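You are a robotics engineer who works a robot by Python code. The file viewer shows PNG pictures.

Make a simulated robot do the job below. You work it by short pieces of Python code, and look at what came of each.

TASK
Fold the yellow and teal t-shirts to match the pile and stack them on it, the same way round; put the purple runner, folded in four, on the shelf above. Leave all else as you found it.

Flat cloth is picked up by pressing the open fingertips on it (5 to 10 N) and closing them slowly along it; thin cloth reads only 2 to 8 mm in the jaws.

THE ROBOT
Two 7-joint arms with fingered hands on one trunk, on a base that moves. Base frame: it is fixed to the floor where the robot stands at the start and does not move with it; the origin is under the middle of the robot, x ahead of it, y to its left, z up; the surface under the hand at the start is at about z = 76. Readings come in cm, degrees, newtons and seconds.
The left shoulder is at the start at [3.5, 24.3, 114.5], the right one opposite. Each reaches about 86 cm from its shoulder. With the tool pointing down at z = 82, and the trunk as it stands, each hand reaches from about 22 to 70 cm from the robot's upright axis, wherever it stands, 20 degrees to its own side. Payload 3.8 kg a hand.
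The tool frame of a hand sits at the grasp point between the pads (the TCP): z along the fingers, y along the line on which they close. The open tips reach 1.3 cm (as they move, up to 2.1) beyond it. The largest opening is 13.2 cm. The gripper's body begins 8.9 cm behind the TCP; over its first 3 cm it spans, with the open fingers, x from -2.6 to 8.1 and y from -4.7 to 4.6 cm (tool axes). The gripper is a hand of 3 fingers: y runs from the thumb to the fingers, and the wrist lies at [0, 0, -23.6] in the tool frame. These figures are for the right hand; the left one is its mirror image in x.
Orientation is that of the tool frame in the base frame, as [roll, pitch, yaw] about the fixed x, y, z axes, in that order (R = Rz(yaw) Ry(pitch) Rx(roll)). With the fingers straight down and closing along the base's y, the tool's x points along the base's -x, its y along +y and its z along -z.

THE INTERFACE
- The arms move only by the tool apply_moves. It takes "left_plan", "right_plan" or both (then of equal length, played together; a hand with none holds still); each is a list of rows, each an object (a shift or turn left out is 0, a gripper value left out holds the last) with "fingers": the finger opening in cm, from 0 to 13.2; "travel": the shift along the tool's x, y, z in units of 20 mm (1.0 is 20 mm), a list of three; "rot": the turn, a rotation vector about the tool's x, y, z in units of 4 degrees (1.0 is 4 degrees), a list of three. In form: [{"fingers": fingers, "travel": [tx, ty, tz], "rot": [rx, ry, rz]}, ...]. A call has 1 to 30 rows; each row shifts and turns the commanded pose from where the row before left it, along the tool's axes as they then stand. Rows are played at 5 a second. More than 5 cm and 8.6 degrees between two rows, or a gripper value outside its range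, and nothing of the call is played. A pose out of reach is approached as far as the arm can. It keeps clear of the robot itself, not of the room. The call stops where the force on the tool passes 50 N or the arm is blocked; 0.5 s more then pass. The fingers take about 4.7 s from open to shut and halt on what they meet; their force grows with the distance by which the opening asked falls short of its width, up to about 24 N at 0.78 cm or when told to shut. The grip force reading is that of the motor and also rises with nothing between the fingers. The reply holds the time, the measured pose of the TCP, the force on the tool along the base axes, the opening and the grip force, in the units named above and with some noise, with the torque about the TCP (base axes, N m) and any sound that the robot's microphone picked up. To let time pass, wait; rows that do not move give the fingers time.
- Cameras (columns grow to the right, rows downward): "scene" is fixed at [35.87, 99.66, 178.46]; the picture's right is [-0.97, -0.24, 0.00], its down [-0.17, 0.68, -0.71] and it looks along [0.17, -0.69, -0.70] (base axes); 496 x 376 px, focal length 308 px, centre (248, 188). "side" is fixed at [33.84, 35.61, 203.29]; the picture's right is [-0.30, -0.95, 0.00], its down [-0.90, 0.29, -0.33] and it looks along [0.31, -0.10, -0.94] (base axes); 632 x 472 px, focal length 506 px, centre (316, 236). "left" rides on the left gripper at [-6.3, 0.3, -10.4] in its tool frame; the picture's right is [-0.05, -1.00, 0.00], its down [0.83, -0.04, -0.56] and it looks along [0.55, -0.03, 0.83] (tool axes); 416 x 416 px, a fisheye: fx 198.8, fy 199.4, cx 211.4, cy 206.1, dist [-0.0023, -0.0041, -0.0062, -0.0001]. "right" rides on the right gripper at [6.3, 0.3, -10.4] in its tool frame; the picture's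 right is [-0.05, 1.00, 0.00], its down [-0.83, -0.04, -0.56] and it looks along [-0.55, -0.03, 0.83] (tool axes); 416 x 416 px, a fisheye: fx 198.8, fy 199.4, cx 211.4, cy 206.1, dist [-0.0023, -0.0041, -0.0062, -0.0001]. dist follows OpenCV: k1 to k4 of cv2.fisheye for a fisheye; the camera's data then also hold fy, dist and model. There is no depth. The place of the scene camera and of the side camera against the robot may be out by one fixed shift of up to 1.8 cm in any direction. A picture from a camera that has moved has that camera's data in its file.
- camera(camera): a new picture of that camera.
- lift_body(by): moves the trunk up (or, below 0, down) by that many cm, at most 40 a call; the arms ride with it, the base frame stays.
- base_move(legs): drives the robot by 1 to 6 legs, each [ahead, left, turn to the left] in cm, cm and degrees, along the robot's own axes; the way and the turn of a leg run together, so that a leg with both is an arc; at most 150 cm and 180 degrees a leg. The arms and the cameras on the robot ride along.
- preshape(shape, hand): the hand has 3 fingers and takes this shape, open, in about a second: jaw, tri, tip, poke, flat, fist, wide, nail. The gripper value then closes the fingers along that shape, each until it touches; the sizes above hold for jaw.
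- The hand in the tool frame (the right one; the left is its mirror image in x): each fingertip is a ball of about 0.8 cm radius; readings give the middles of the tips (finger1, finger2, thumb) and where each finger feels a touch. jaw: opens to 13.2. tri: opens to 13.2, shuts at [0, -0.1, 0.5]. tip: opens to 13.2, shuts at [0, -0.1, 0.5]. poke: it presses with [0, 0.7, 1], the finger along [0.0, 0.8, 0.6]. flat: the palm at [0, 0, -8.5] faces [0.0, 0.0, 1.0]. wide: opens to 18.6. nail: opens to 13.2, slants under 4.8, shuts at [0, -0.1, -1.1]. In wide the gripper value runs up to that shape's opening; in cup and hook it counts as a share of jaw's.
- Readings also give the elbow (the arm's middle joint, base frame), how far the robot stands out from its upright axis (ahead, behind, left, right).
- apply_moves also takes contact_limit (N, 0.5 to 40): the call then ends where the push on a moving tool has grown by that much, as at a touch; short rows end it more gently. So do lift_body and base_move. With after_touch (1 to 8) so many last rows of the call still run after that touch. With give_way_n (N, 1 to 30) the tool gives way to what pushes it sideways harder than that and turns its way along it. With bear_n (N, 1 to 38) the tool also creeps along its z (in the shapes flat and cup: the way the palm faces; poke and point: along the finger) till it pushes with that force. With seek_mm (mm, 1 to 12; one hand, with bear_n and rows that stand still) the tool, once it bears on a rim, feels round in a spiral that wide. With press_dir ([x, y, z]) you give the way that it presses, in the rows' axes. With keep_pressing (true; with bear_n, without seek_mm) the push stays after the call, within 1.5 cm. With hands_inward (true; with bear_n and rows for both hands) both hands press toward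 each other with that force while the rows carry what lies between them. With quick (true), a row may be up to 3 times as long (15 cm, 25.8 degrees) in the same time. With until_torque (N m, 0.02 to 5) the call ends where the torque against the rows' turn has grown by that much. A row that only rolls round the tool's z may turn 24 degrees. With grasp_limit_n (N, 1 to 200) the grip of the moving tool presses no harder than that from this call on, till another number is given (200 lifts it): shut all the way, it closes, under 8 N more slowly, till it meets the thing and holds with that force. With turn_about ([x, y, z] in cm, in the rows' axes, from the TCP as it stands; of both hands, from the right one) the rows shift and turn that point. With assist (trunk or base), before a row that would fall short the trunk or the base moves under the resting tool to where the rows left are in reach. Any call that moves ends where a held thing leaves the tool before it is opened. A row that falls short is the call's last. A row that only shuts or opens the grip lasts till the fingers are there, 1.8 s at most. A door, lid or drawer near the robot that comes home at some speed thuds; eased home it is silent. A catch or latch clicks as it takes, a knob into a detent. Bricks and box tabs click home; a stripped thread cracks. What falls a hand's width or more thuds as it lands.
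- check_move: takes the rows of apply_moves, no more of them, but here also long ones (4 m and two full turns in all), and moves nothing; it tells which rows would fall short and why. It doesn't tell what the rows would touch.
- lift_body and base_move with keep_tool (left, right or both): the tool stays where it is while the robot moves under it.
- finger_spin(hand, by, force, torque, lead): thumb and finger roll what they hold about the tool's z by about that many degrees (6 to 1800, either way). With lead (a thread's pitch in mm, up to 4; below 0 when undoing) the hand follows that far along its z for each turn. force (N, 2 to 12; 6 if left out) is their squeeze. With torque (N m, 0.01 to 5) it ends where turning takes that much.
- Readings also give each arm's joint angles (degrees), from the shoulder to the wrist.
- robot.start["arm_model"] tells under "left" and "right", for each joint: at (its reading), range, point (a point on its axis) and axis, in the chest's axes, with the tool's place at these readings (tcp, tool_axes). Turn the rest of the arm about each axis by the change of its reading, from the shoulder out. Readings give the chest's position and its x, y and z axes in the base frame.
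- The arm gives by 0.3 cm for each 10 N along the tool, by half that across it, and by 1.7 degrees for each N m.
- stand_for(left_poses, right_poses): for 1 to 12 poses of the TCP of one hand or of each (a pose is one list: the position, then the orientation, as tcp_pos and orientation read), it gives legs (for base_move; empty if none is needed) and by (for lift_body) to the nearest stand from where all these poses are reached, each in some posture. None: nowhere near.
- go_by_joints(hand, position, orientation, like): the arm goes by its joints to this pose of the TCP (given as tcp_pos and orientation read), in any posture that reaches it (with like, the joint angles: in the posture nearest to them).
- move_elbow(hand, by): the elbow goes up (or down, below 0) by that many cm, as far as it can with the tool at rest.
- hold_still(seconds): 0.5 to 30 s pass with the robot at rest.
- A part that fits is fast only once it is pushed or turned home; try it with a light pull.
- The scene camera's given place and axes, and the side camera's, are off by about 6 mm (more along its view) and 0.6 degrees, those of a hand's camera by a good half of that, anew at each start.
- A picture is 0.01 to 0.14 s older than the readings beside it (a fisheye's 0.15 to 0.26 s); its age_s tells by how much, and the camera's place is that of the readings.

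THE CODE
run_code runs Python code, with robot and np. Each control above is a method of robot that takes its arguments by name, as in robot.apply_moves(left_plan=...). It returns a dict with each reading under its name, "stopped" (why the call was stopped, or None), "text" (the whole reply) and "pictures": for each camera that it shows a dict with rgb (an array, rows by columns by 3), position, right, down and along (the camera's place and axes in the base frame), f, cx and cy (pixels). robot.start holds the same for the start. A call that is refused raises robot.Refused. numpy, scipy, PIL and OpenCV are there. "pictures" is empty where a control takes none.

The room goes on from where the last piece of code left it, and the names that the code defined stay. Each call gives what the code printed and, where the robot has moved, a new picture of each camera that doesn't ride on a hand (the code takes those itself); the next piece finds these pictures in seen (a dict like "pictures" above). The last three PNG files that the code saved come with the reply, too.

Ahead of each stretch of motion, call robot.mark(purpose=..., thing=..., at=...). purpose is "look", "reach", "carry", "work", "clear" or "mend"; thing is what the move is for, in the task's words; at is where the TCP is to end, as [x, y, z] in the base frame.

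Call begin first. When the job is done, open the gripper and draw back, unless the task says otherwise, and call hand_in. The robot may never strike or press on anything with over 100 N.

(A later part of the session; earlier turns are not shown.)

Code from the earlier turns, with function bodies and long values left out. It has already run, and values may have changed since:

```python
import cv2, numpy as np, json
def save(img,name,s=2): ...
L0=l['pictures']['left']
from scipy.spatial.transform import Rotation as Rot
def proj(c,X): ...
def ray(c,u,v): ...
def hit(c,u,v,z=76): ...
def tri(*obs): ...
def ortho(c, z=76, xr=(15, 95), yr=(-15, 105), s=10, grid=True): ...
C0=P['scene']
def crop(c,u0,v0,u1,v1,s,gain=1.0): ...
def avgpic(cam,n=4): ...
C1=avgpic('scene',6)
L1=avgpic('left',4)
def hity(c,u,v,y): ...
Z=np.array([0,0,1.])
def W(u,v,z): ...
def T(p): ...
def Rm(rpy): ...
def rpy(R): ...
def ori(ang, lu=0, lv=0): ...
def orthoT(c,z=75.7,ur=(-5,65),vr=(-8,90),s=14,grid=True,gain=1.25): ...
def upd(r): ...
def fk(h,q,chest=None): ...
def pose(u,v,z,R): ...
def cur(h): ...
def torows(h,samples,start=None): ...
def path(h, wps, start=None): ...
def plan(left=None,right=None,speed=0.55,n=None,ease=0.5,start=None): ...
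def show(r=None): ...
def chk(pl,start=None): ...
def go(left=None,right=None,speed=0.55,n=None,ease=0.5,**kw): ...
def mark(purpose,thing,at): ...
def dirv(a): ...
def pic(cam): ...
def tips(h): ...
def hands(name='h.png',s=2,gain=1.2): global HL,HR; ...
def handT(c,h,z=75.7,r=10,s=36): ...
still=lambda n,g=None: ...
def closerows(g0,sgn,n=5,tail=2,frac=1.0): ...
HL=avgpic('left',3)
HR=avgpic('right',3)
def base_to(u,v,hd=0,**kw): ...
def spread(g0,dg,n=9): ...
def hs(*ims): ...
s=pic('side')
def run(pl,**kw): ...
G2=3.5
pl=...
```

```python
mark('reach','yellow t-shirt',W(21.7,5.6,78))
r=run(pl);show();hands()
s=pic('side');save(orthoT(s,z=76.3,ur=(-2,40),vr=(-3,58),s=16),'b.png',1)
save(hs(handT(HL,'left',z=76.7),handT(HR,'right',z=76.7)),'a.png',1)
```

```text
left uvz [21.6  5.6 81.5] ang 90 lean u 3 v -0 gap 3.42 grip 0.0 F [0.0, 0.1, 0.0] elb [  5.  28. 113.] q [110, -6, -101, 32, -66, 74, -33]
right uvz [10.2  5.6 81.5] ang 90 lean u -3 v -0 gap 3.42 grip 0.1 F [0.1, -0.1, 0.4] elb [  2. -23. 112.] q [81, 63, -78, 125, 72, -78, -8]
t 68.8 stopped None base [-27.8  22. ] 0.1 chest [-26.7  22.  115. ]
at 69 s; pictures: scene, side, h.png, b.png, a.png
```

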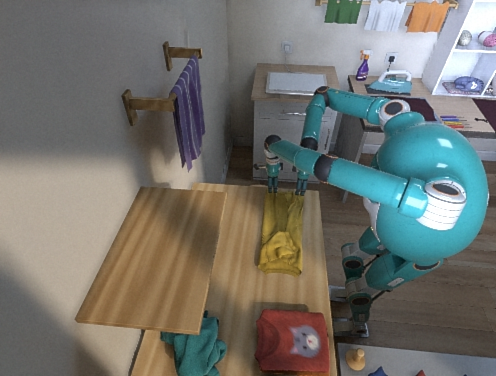

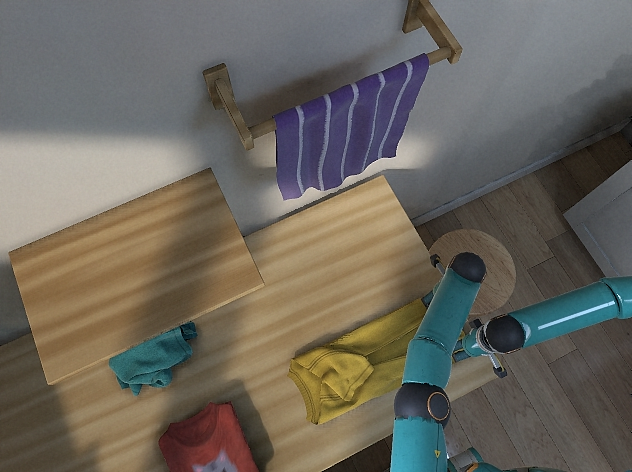

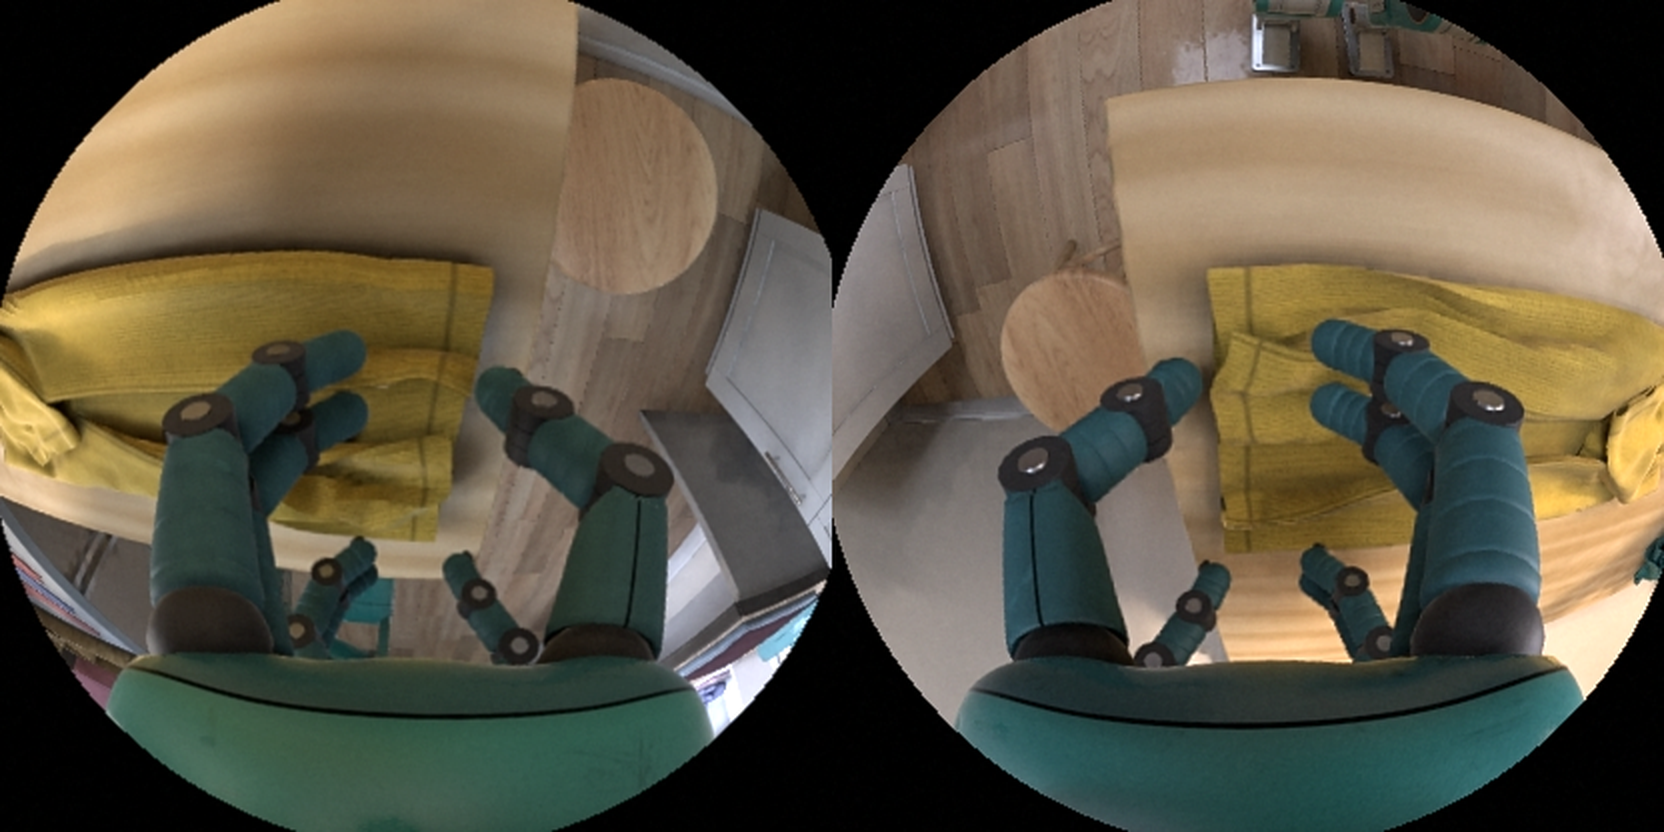

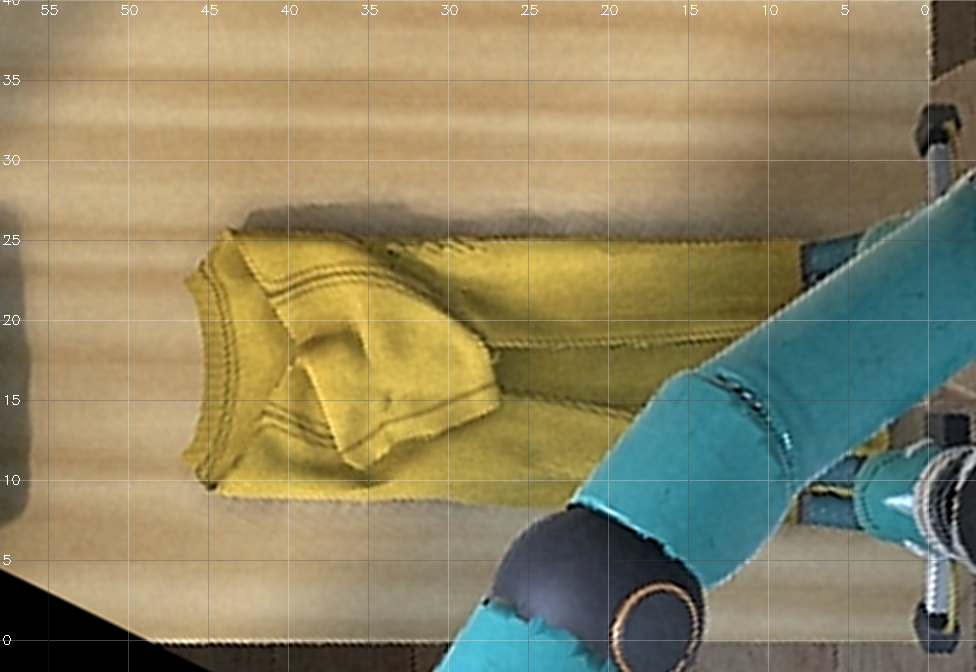

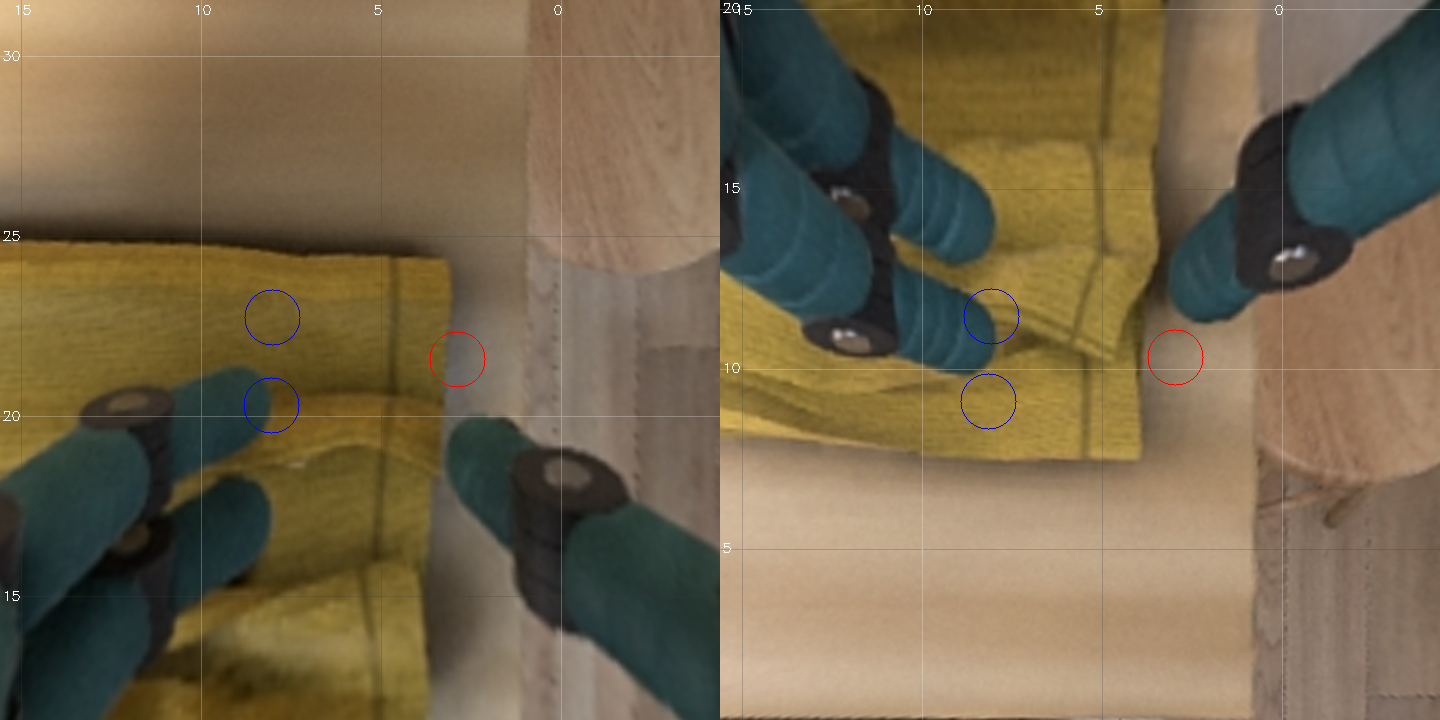

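```python
G2=4.5
pL=W(21.6,3.2+0.5+(G2+1.6)/2,0);pR=W(10.6,3.9+0.5+(G2+1.6)/2,0)
mark('reach','yellow t-shirt',pL+77.8*Z)
r=go([(pL+78.2*Z,ori(90,2,0),G2)],[(pR+78.3*Z,ori(90,-2,0),G2)],n=5)
r=upd(robot.apply_moves(left_plan=still(5),right_plan=still(5),bear_n=8));show()
r=upd(robot.apply_moves(left_plan=closerows(G2,1,n=8,frac=0.7),right_plan=closerows(G2,1,n=8,frac=0.7),bear_n=8))
show();hands()
```

```text
left uvz [21.7  6.8 77.8] ang 90 lean u 2 v -0 gap 4.54 grip 0.1 F [-0.4, 0.3, 9.8] elb [  5.  29. 111.] q [106, -6, -103, 32, -68, 71, -34]
right uvz [10.6  7.5 77.8] ang 90 lean u -2 v -0 gap 4.46 grip 0.0 F [-0.1, -0.3, 8.5] elb [  3. -21. 109.] q [79, 57, -80, 120, 69, -76, -8]
t 71.6 stopped None base [-27.8  22. ] 0.1 chest [-26.8  22.1 115.1]
left uvz [21.6  8.1 77.5] ang 90 lean u 2 v 0 gap 1.26 grip 24.1 F [-0.4, -1.9, 8.0] elb [  6.  31. 112.] q [106, -1, -104, 40, -68, 68, -31]
right uvz [10.7  8.8 77.6] ang 90 lean u -2 v 0 gap 1.04 grip 24.7 F [0.1, -2.5, 8.1] elb [  4. -19. 109.] q [79, 54, -80, 118, 68, -78, -6]
t 74.0 stopped None base [-27.8  22. ] 0.1 chest [-26.8  22.  115.1]
at 74 s; pictures: scene, side, h.png
```

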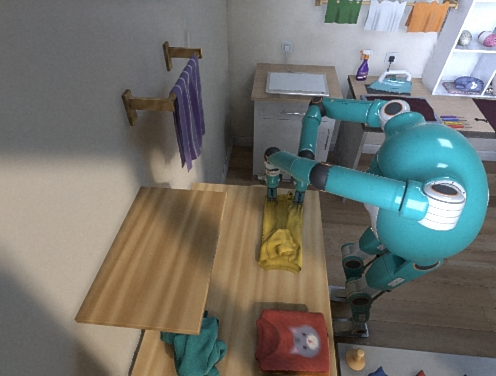

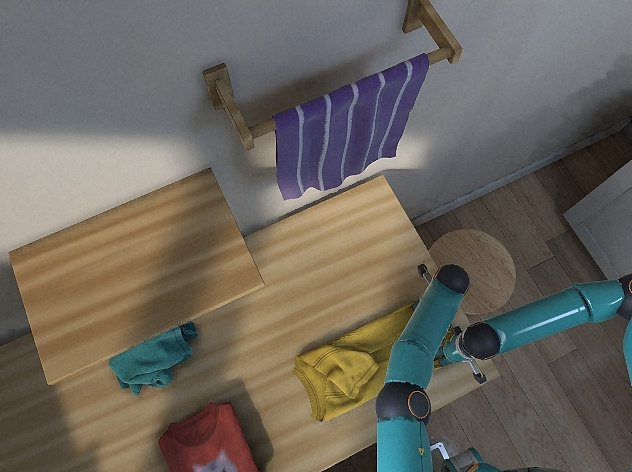

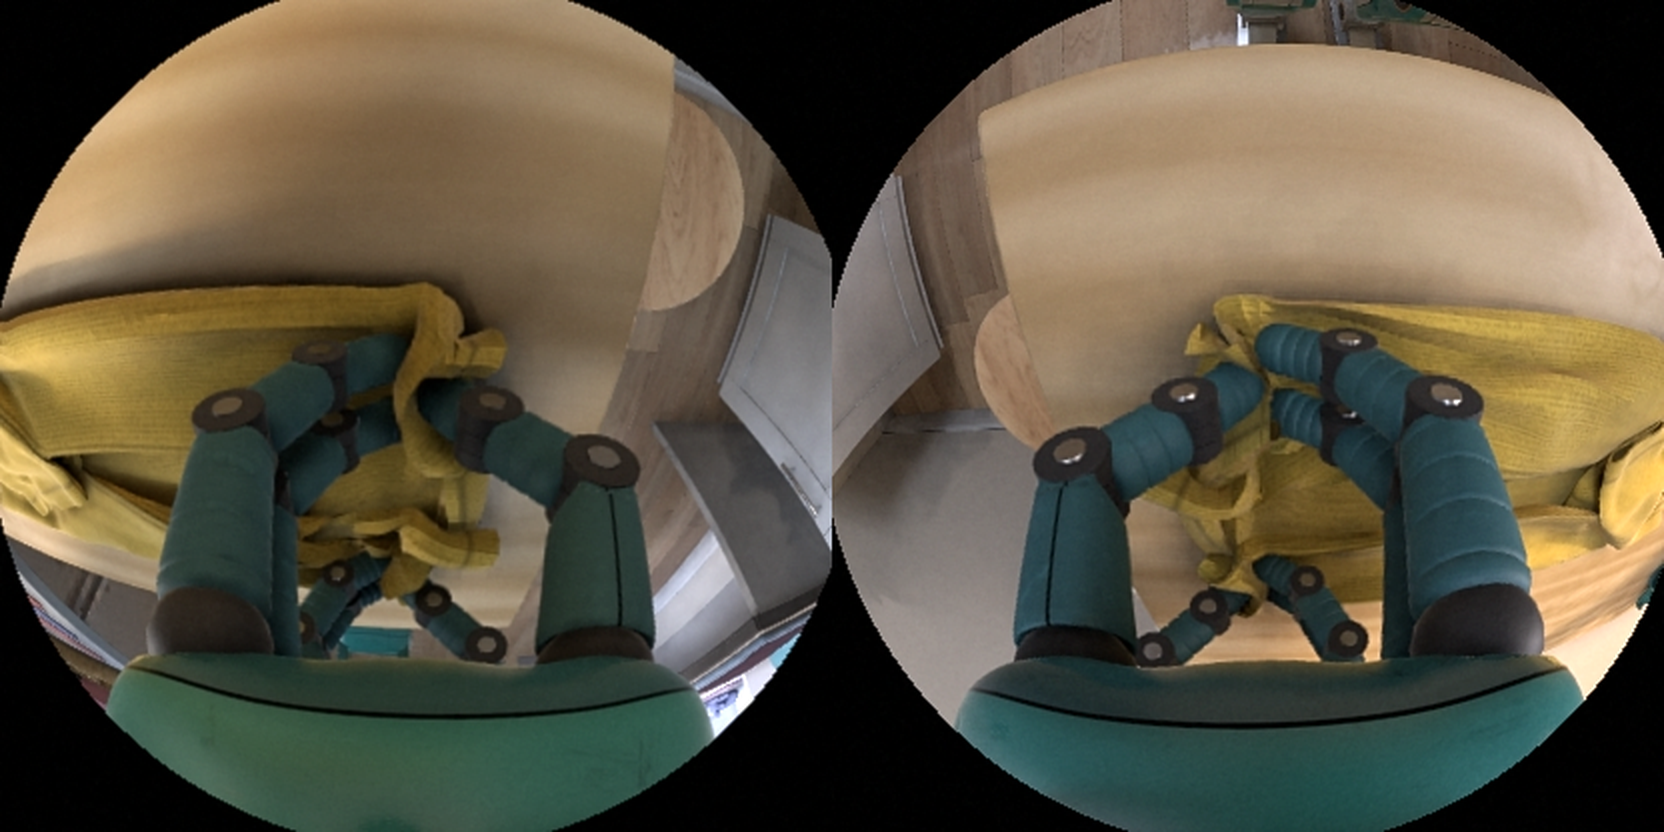

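```python
mark('work','yellow t-shirt',W(22.4,39.5,81))
wl=[(W(21.7,11.5,82),ori(90,2,4)),(W(21.9,17.5,87),ori(90,2,11)),(W(22.1,24,89),ori(90,2,18)),(W(22.3,32,86.8),ori(90,2,25))]
wr=[(W(10.8,12.0,82),ori(90,-2,4)),(W(11.0,17.9,87),ori(90,-2,11)),(W(11.2,24.3,89),ori(90,-2,18)),(W(11.4,32.2,86.8),ori(90,-2,25))]
chk(plan(wl+[(W(22.4,39.5,81),ori(90,2,32))],wr+[(W(11.5,39.5,81),ori(90,-2,32))],n=20))
r=go(wl,wr,n=16,ease=0.4)
show();hands()
s=pic('side');save(orthoT(s,z=76.3,ur=(-2,40),vr=(-3,58),s=16),'b.png',1)
save(crop(pic('scene'),230,170,340,300,8,1.5),'a.png',1)
```

```text
right hand would fall short: row 18, 19, 20 (row 18: joint 2 at its end (1 is at the shoulder); short by 0.5 cm and 0.0 degrees; the last pose is in reach with the trunk moved by -10.0 cm; with assist the robot looks for a place from which the rows are in reach)
left fingertips at the last pose, as now bent (base frame): [[45.8, 34.0, 79.8], [43.4, 33.5, 80.0], [44.8, 32.5, 81.0]]
right fingertips at the last pose, as now bent (base frame): [[32.9, 31.8, 80.1], [35.3, 32.2, 80.2], [34.2, 30.9, 81.2]]
left uvz [22.3 32.2 86.5] ang 90 lean u 2 v 25 gap 1.04 grip 23.7 F [-0.1, 0.3, 0.8] elb [  5.  63. 119.] q [100, 60, -95, 95, -65, 50, -46]
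right uvz [11.5 32.2 86.6] ang 89 lean u -2 v 25 gap 0.76 grip 24.2 F [-0.1, -0.1, 0.4] elb [  7.  13. 115.] q [110, 0, -87, 66, 91, -101, -2]
t 77.7 stopped None base [-27.8  22. ] 0.1 chest [-26.8  22.  115.2]
at 78 s; pictures: scene, side, h.png, b.png, a.png
```

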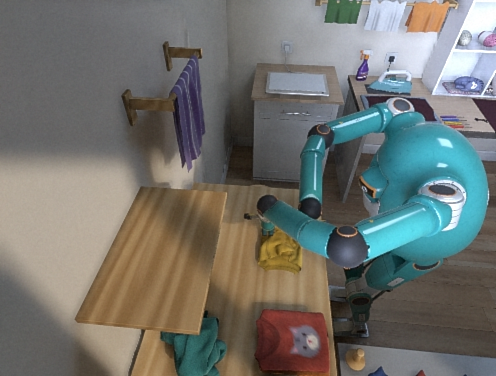

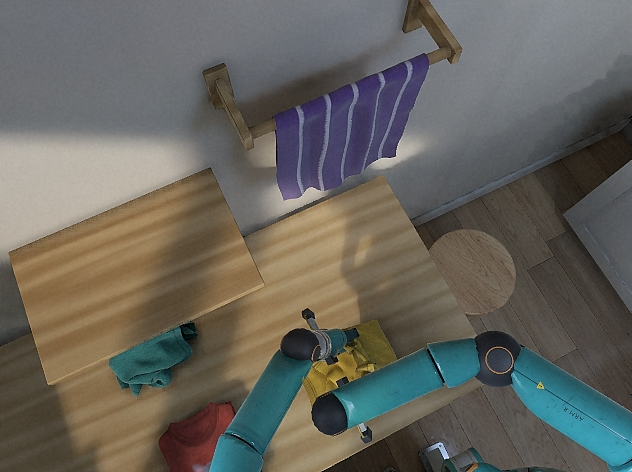

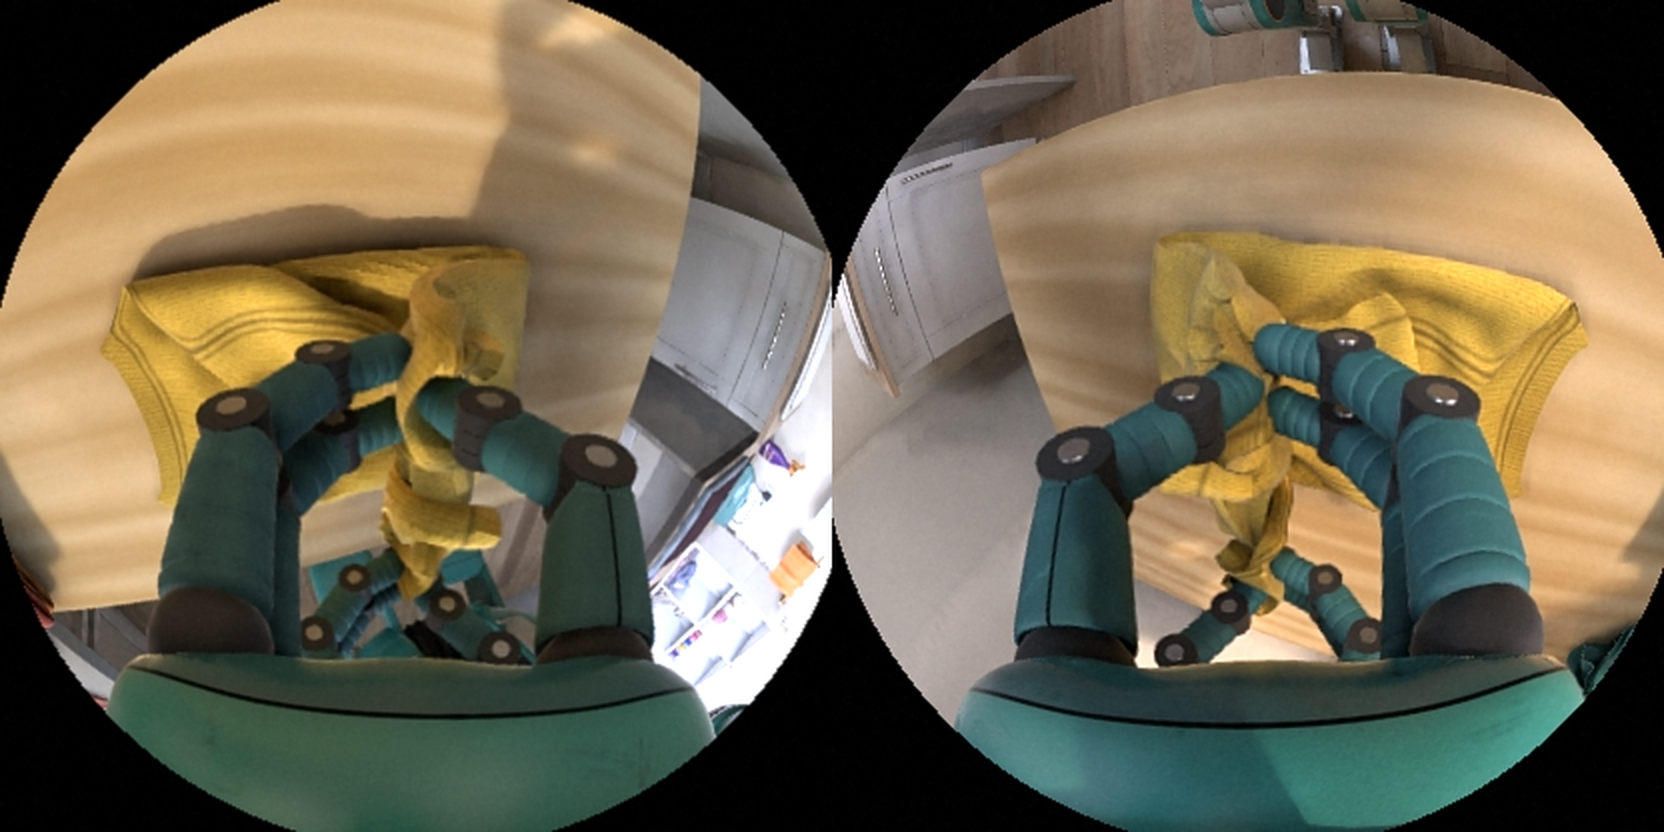

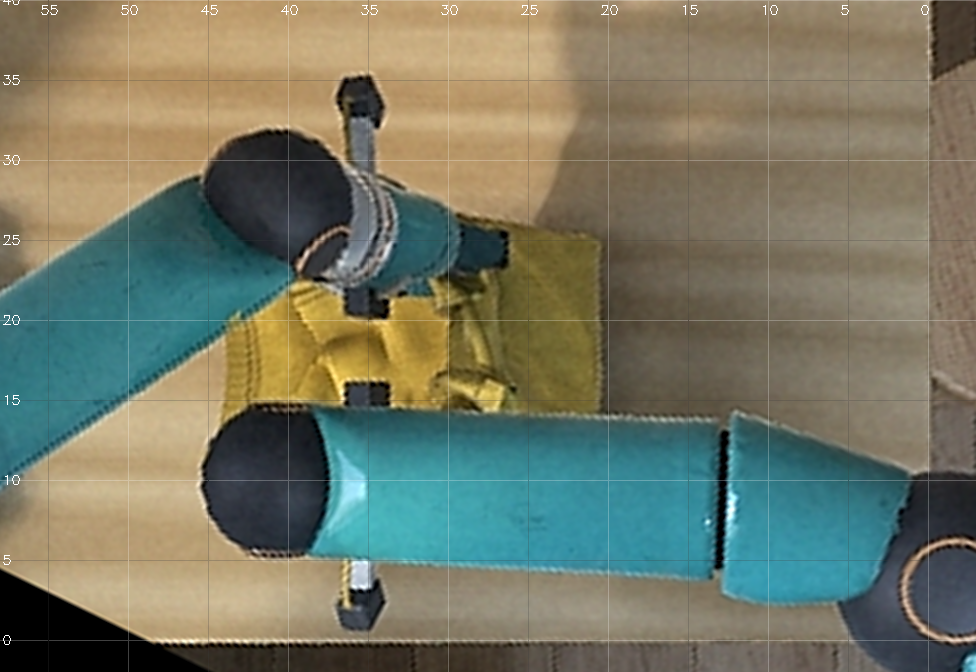

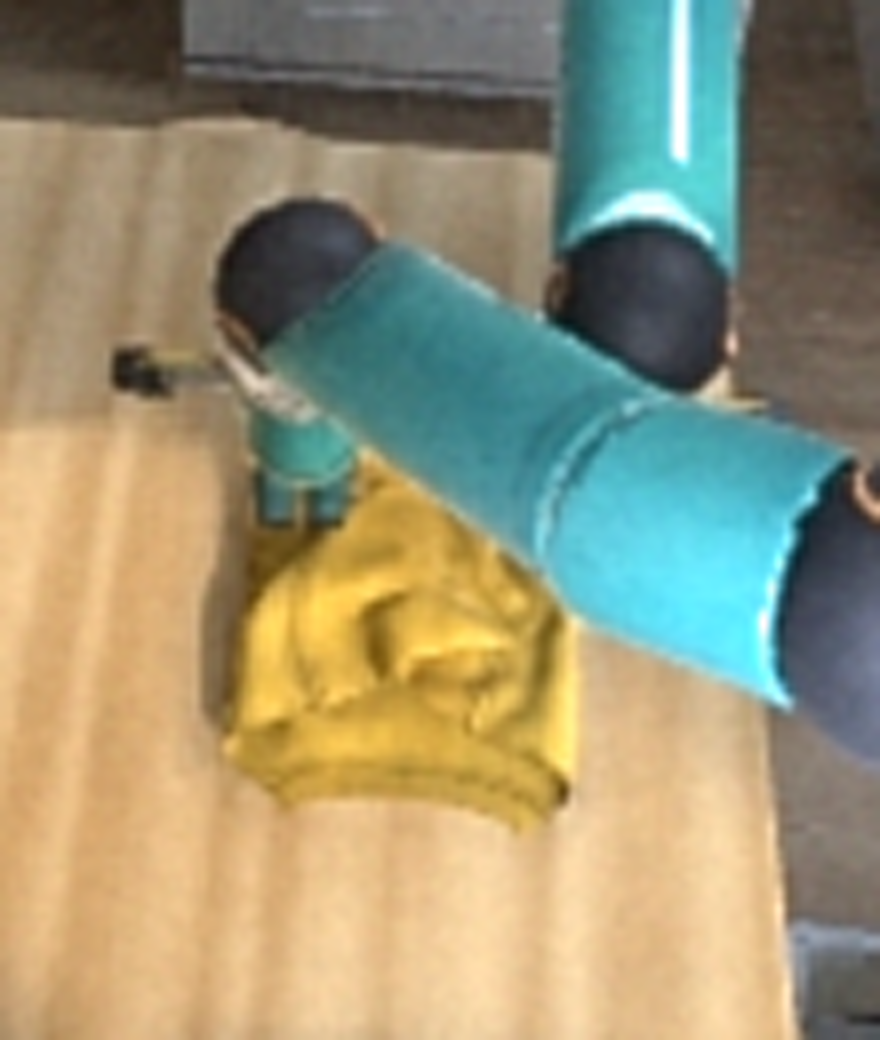

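```python
r=base_to(-27,34,0,keep_tool='both')
wl=[(W(22.4,36.5,84),ori(90,2,29)),(W(22.5,39.3,81.2),ori(90,2,32))]
wr=[(W(11.6,36.7,84),ori(90,-2,29)),(W(11.7,39.7,81.0),ori(90,-2,32))]
r=go(wl,wr,n=8,ease=0.5)
show();hands()
s=pic('side');save(orthoT(s,z=76.3,ur=(-2,40),vr=(-3,58),s=16),'b.png',1)
save(hs(orthoT(HL,z=76.7,ur=(3,33),vr=(18,50),s=22),orthoT(HR,z=76.7,ur=(3,33),vr=(18,50),s=22)),'a.png',1)
```

```text
leg [ 0.8 12.  -0.1] None
left uvz [22.5 39.3 81.3] ang 90 lean u 2 v 32 gap 1.01 grip 24.4 F [-0.1, 0.3, 1.3] elb [  7.  73. 114.] q [92, 53, -93, 91, -65, 42, -49]
right uvz [11.7 39.7 81. ] ang 89 lean u -2 v 32 gap 0.76 grip 23.6 F [0.2, -0.2, 0.3] elb [  7.  24. 111.] q [103, 0, -93, 67, 87, -102, -1]
t 82.9 stopped None base [-26.8  33.9] 0.0 chest [-26.   33.9 115.2]
at 84 s; pictures: scene, side, h.png, b.png, a.png
```

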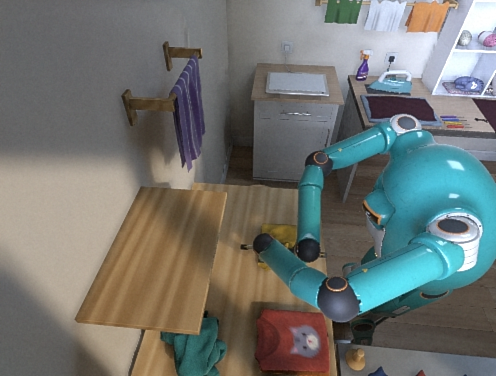

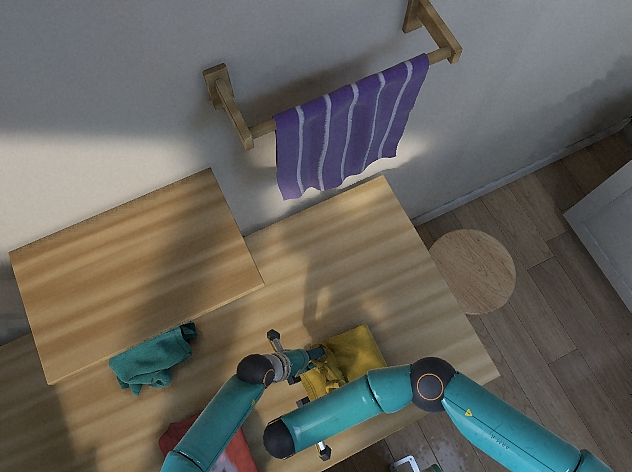

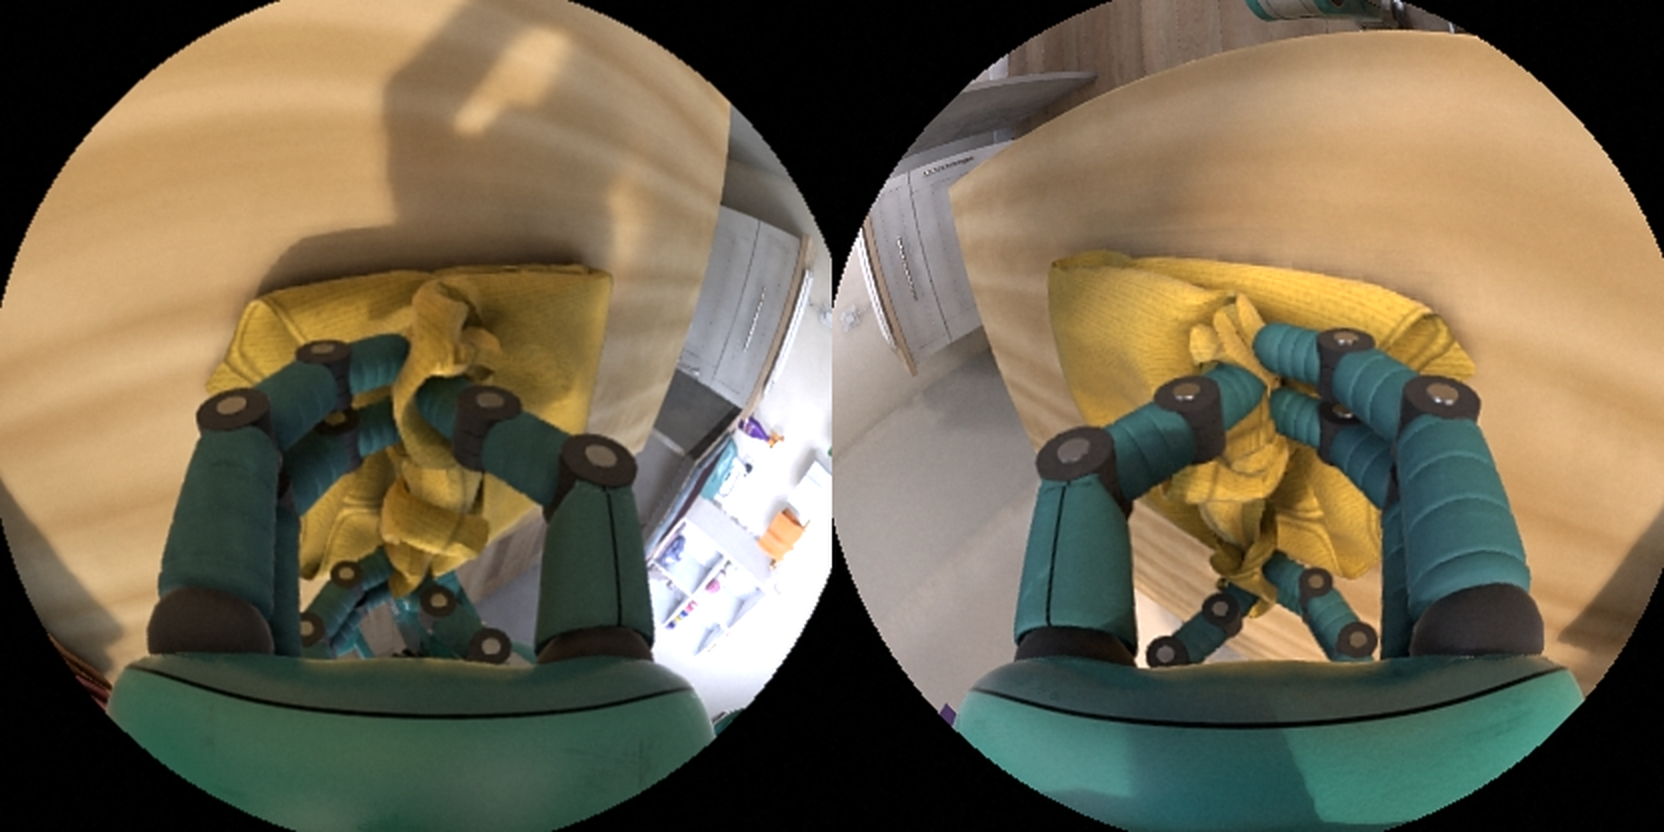

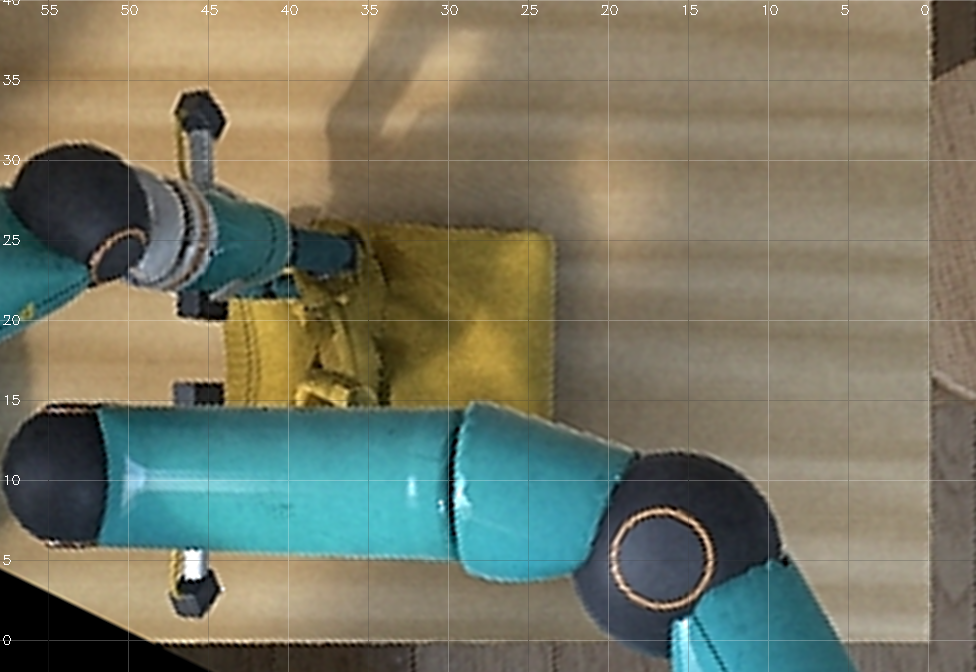

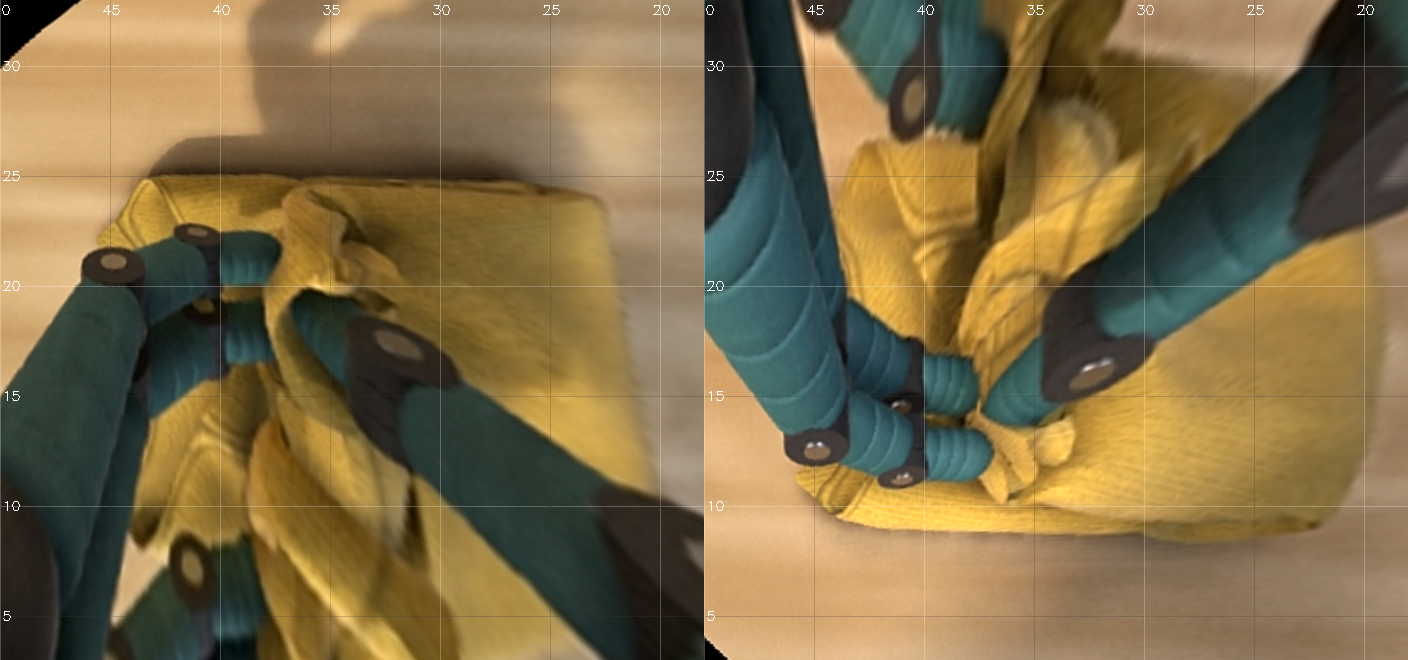

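```python
mark('clear','yellow t-shirt',W(22.5,45,84))
r=go([(W(22.5,39.6,81.6),None,3.0)],[(W(11.7,40,81.3),None,3.0)],n=2)
r=upd(robot.apply_moves(left_plan=still(2,3.0),right_plan=still(2,3.0)))
hands('g.png')
r=go([(W(22.5,43,81.7),ori(90,2,24),3.0),(W(22.5,46,83),ori(90,2,14),3.0)],[(W(11.7,43.3,81.4),ori(90,-2,24),3.0),(W(11.7,46.3,82.8),ori(90,-2,14),3.0)],n=8,ease=0.4)
show();hands()
s=pic('side');save(orthoT(s,z=76.3,ur=(-2,40),vr=(-3,58),s=16),'b.png',1)
```

```text
left uvz [22.5 46.  83. ] ang 91 lean u 2 v 14 gap 3.17 grip 0.1 F [-0.5, 0.2, 0.5] elb [  7.  73. 119.] q [103, 56, -102, 95, -73, 52, -37]
right uvz [11.7 46.3 82.7] ang 90 lean u -2 v 14 gap 3.06 grip 0.2 F [-0.1, -0.5, 0.2] elb [  8.  23. 112.] q [104, 3, -86, 71, 86, -91, 0]
t 87.1 stopped None base [-26.8  33.9] 0.0 chest [-26.   33.9 115.2]
at 87 s; pictures: scene, side, g.png, h.png, b.png
```

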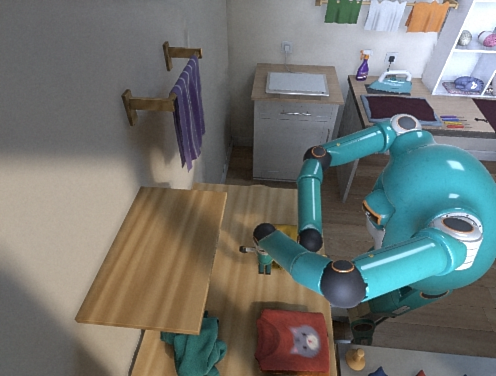

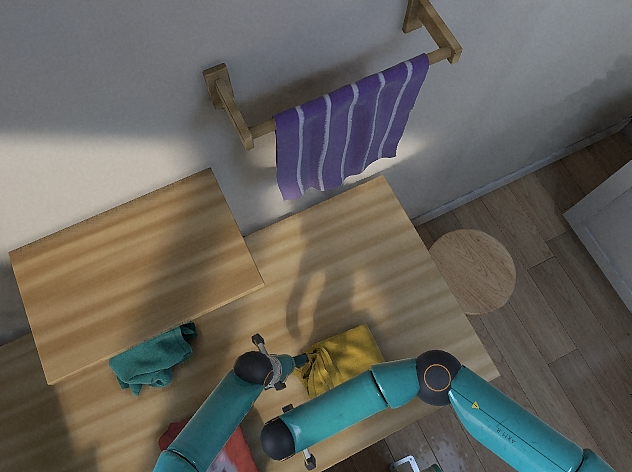

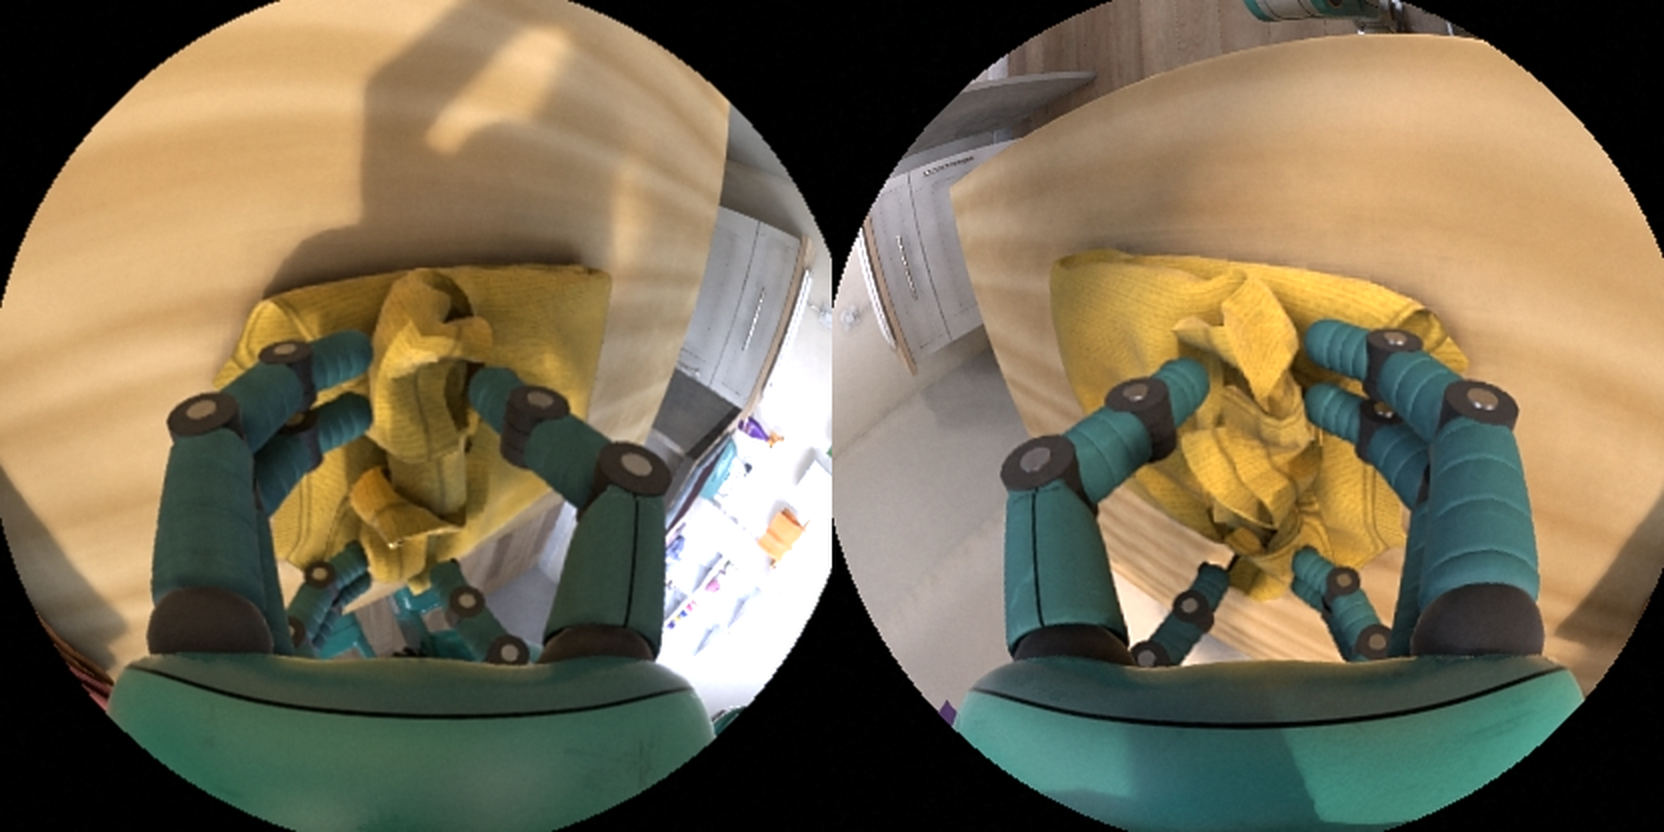

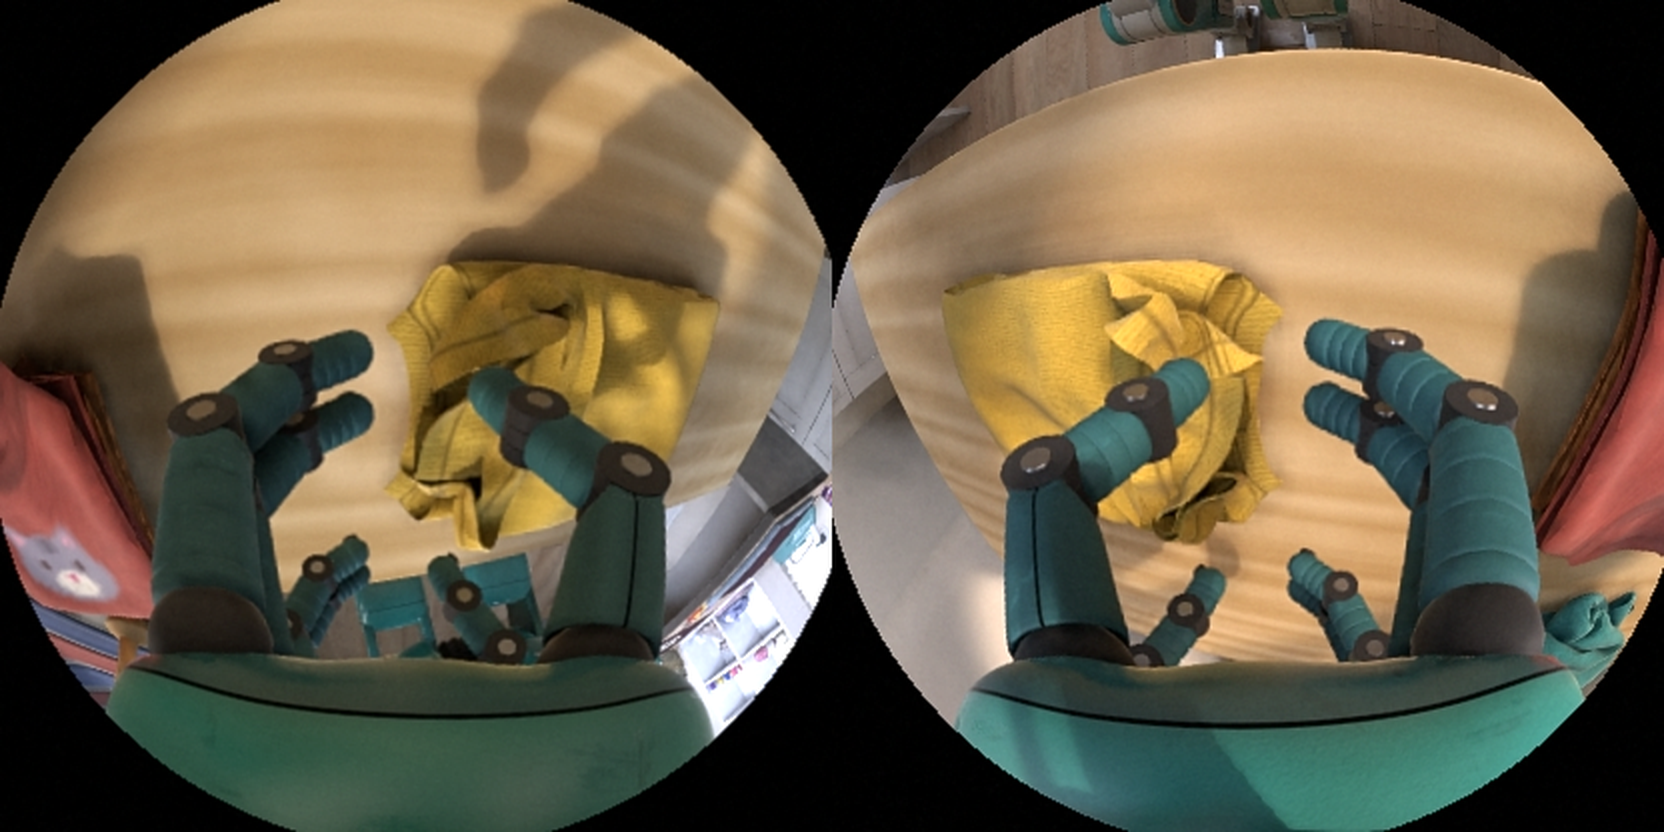

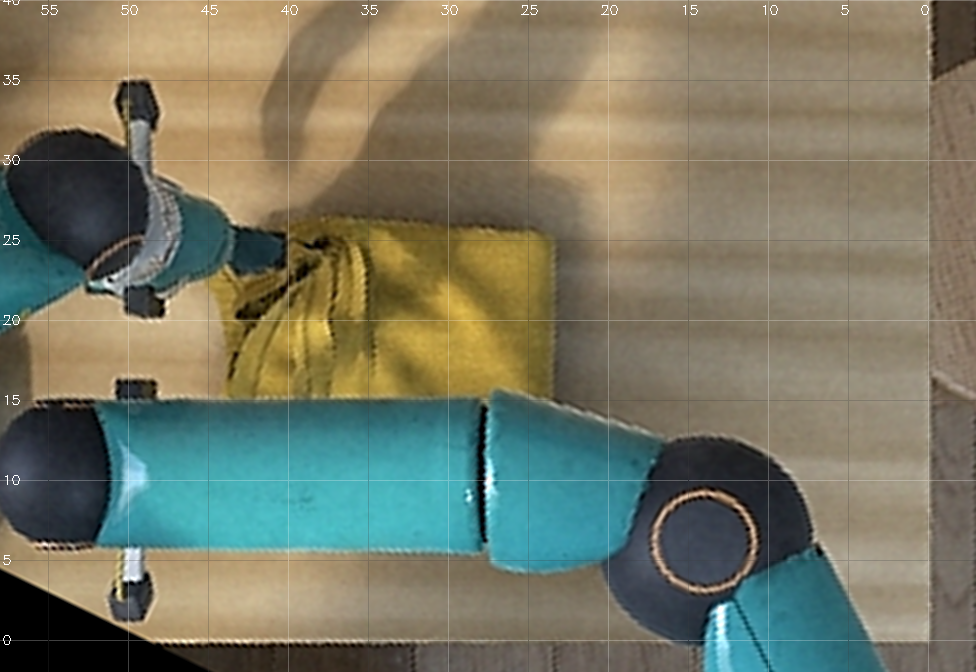

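```python
print('peg base',tri((L0,297/2,490/2),(C0,1067/3,1080/3)))
print('peg top',tri((L0,287/2,528/2),(C0,1078/3,1055/3)))
print('blue tip',tri((L0,305/2,540/2),(C0,1145/3,1100/3)))
print('red tip',tri((L0,334/2,578/2),(C0,1265/3,1110/3)))
save(crop(L1,0,200,260,360,5,1.3),'a.png',1)
save(crop(C1,320,280,496,376,7,1.4),'b.png',1)
```

```text
peg base (array([11.5, 62.3, 76.7]), [0.37, 0.37])
peg top (array([11.9, 62. , 82.9]), [0.43, 0.43])
blue tip (array([ 4.3, 62.5, 78.2]), [0.76, 0.76])
red tip (array([-7.4, 60.1, 76.6]), [0.48, 0.48])
at 87 s; pictures: a.png, b.png
```

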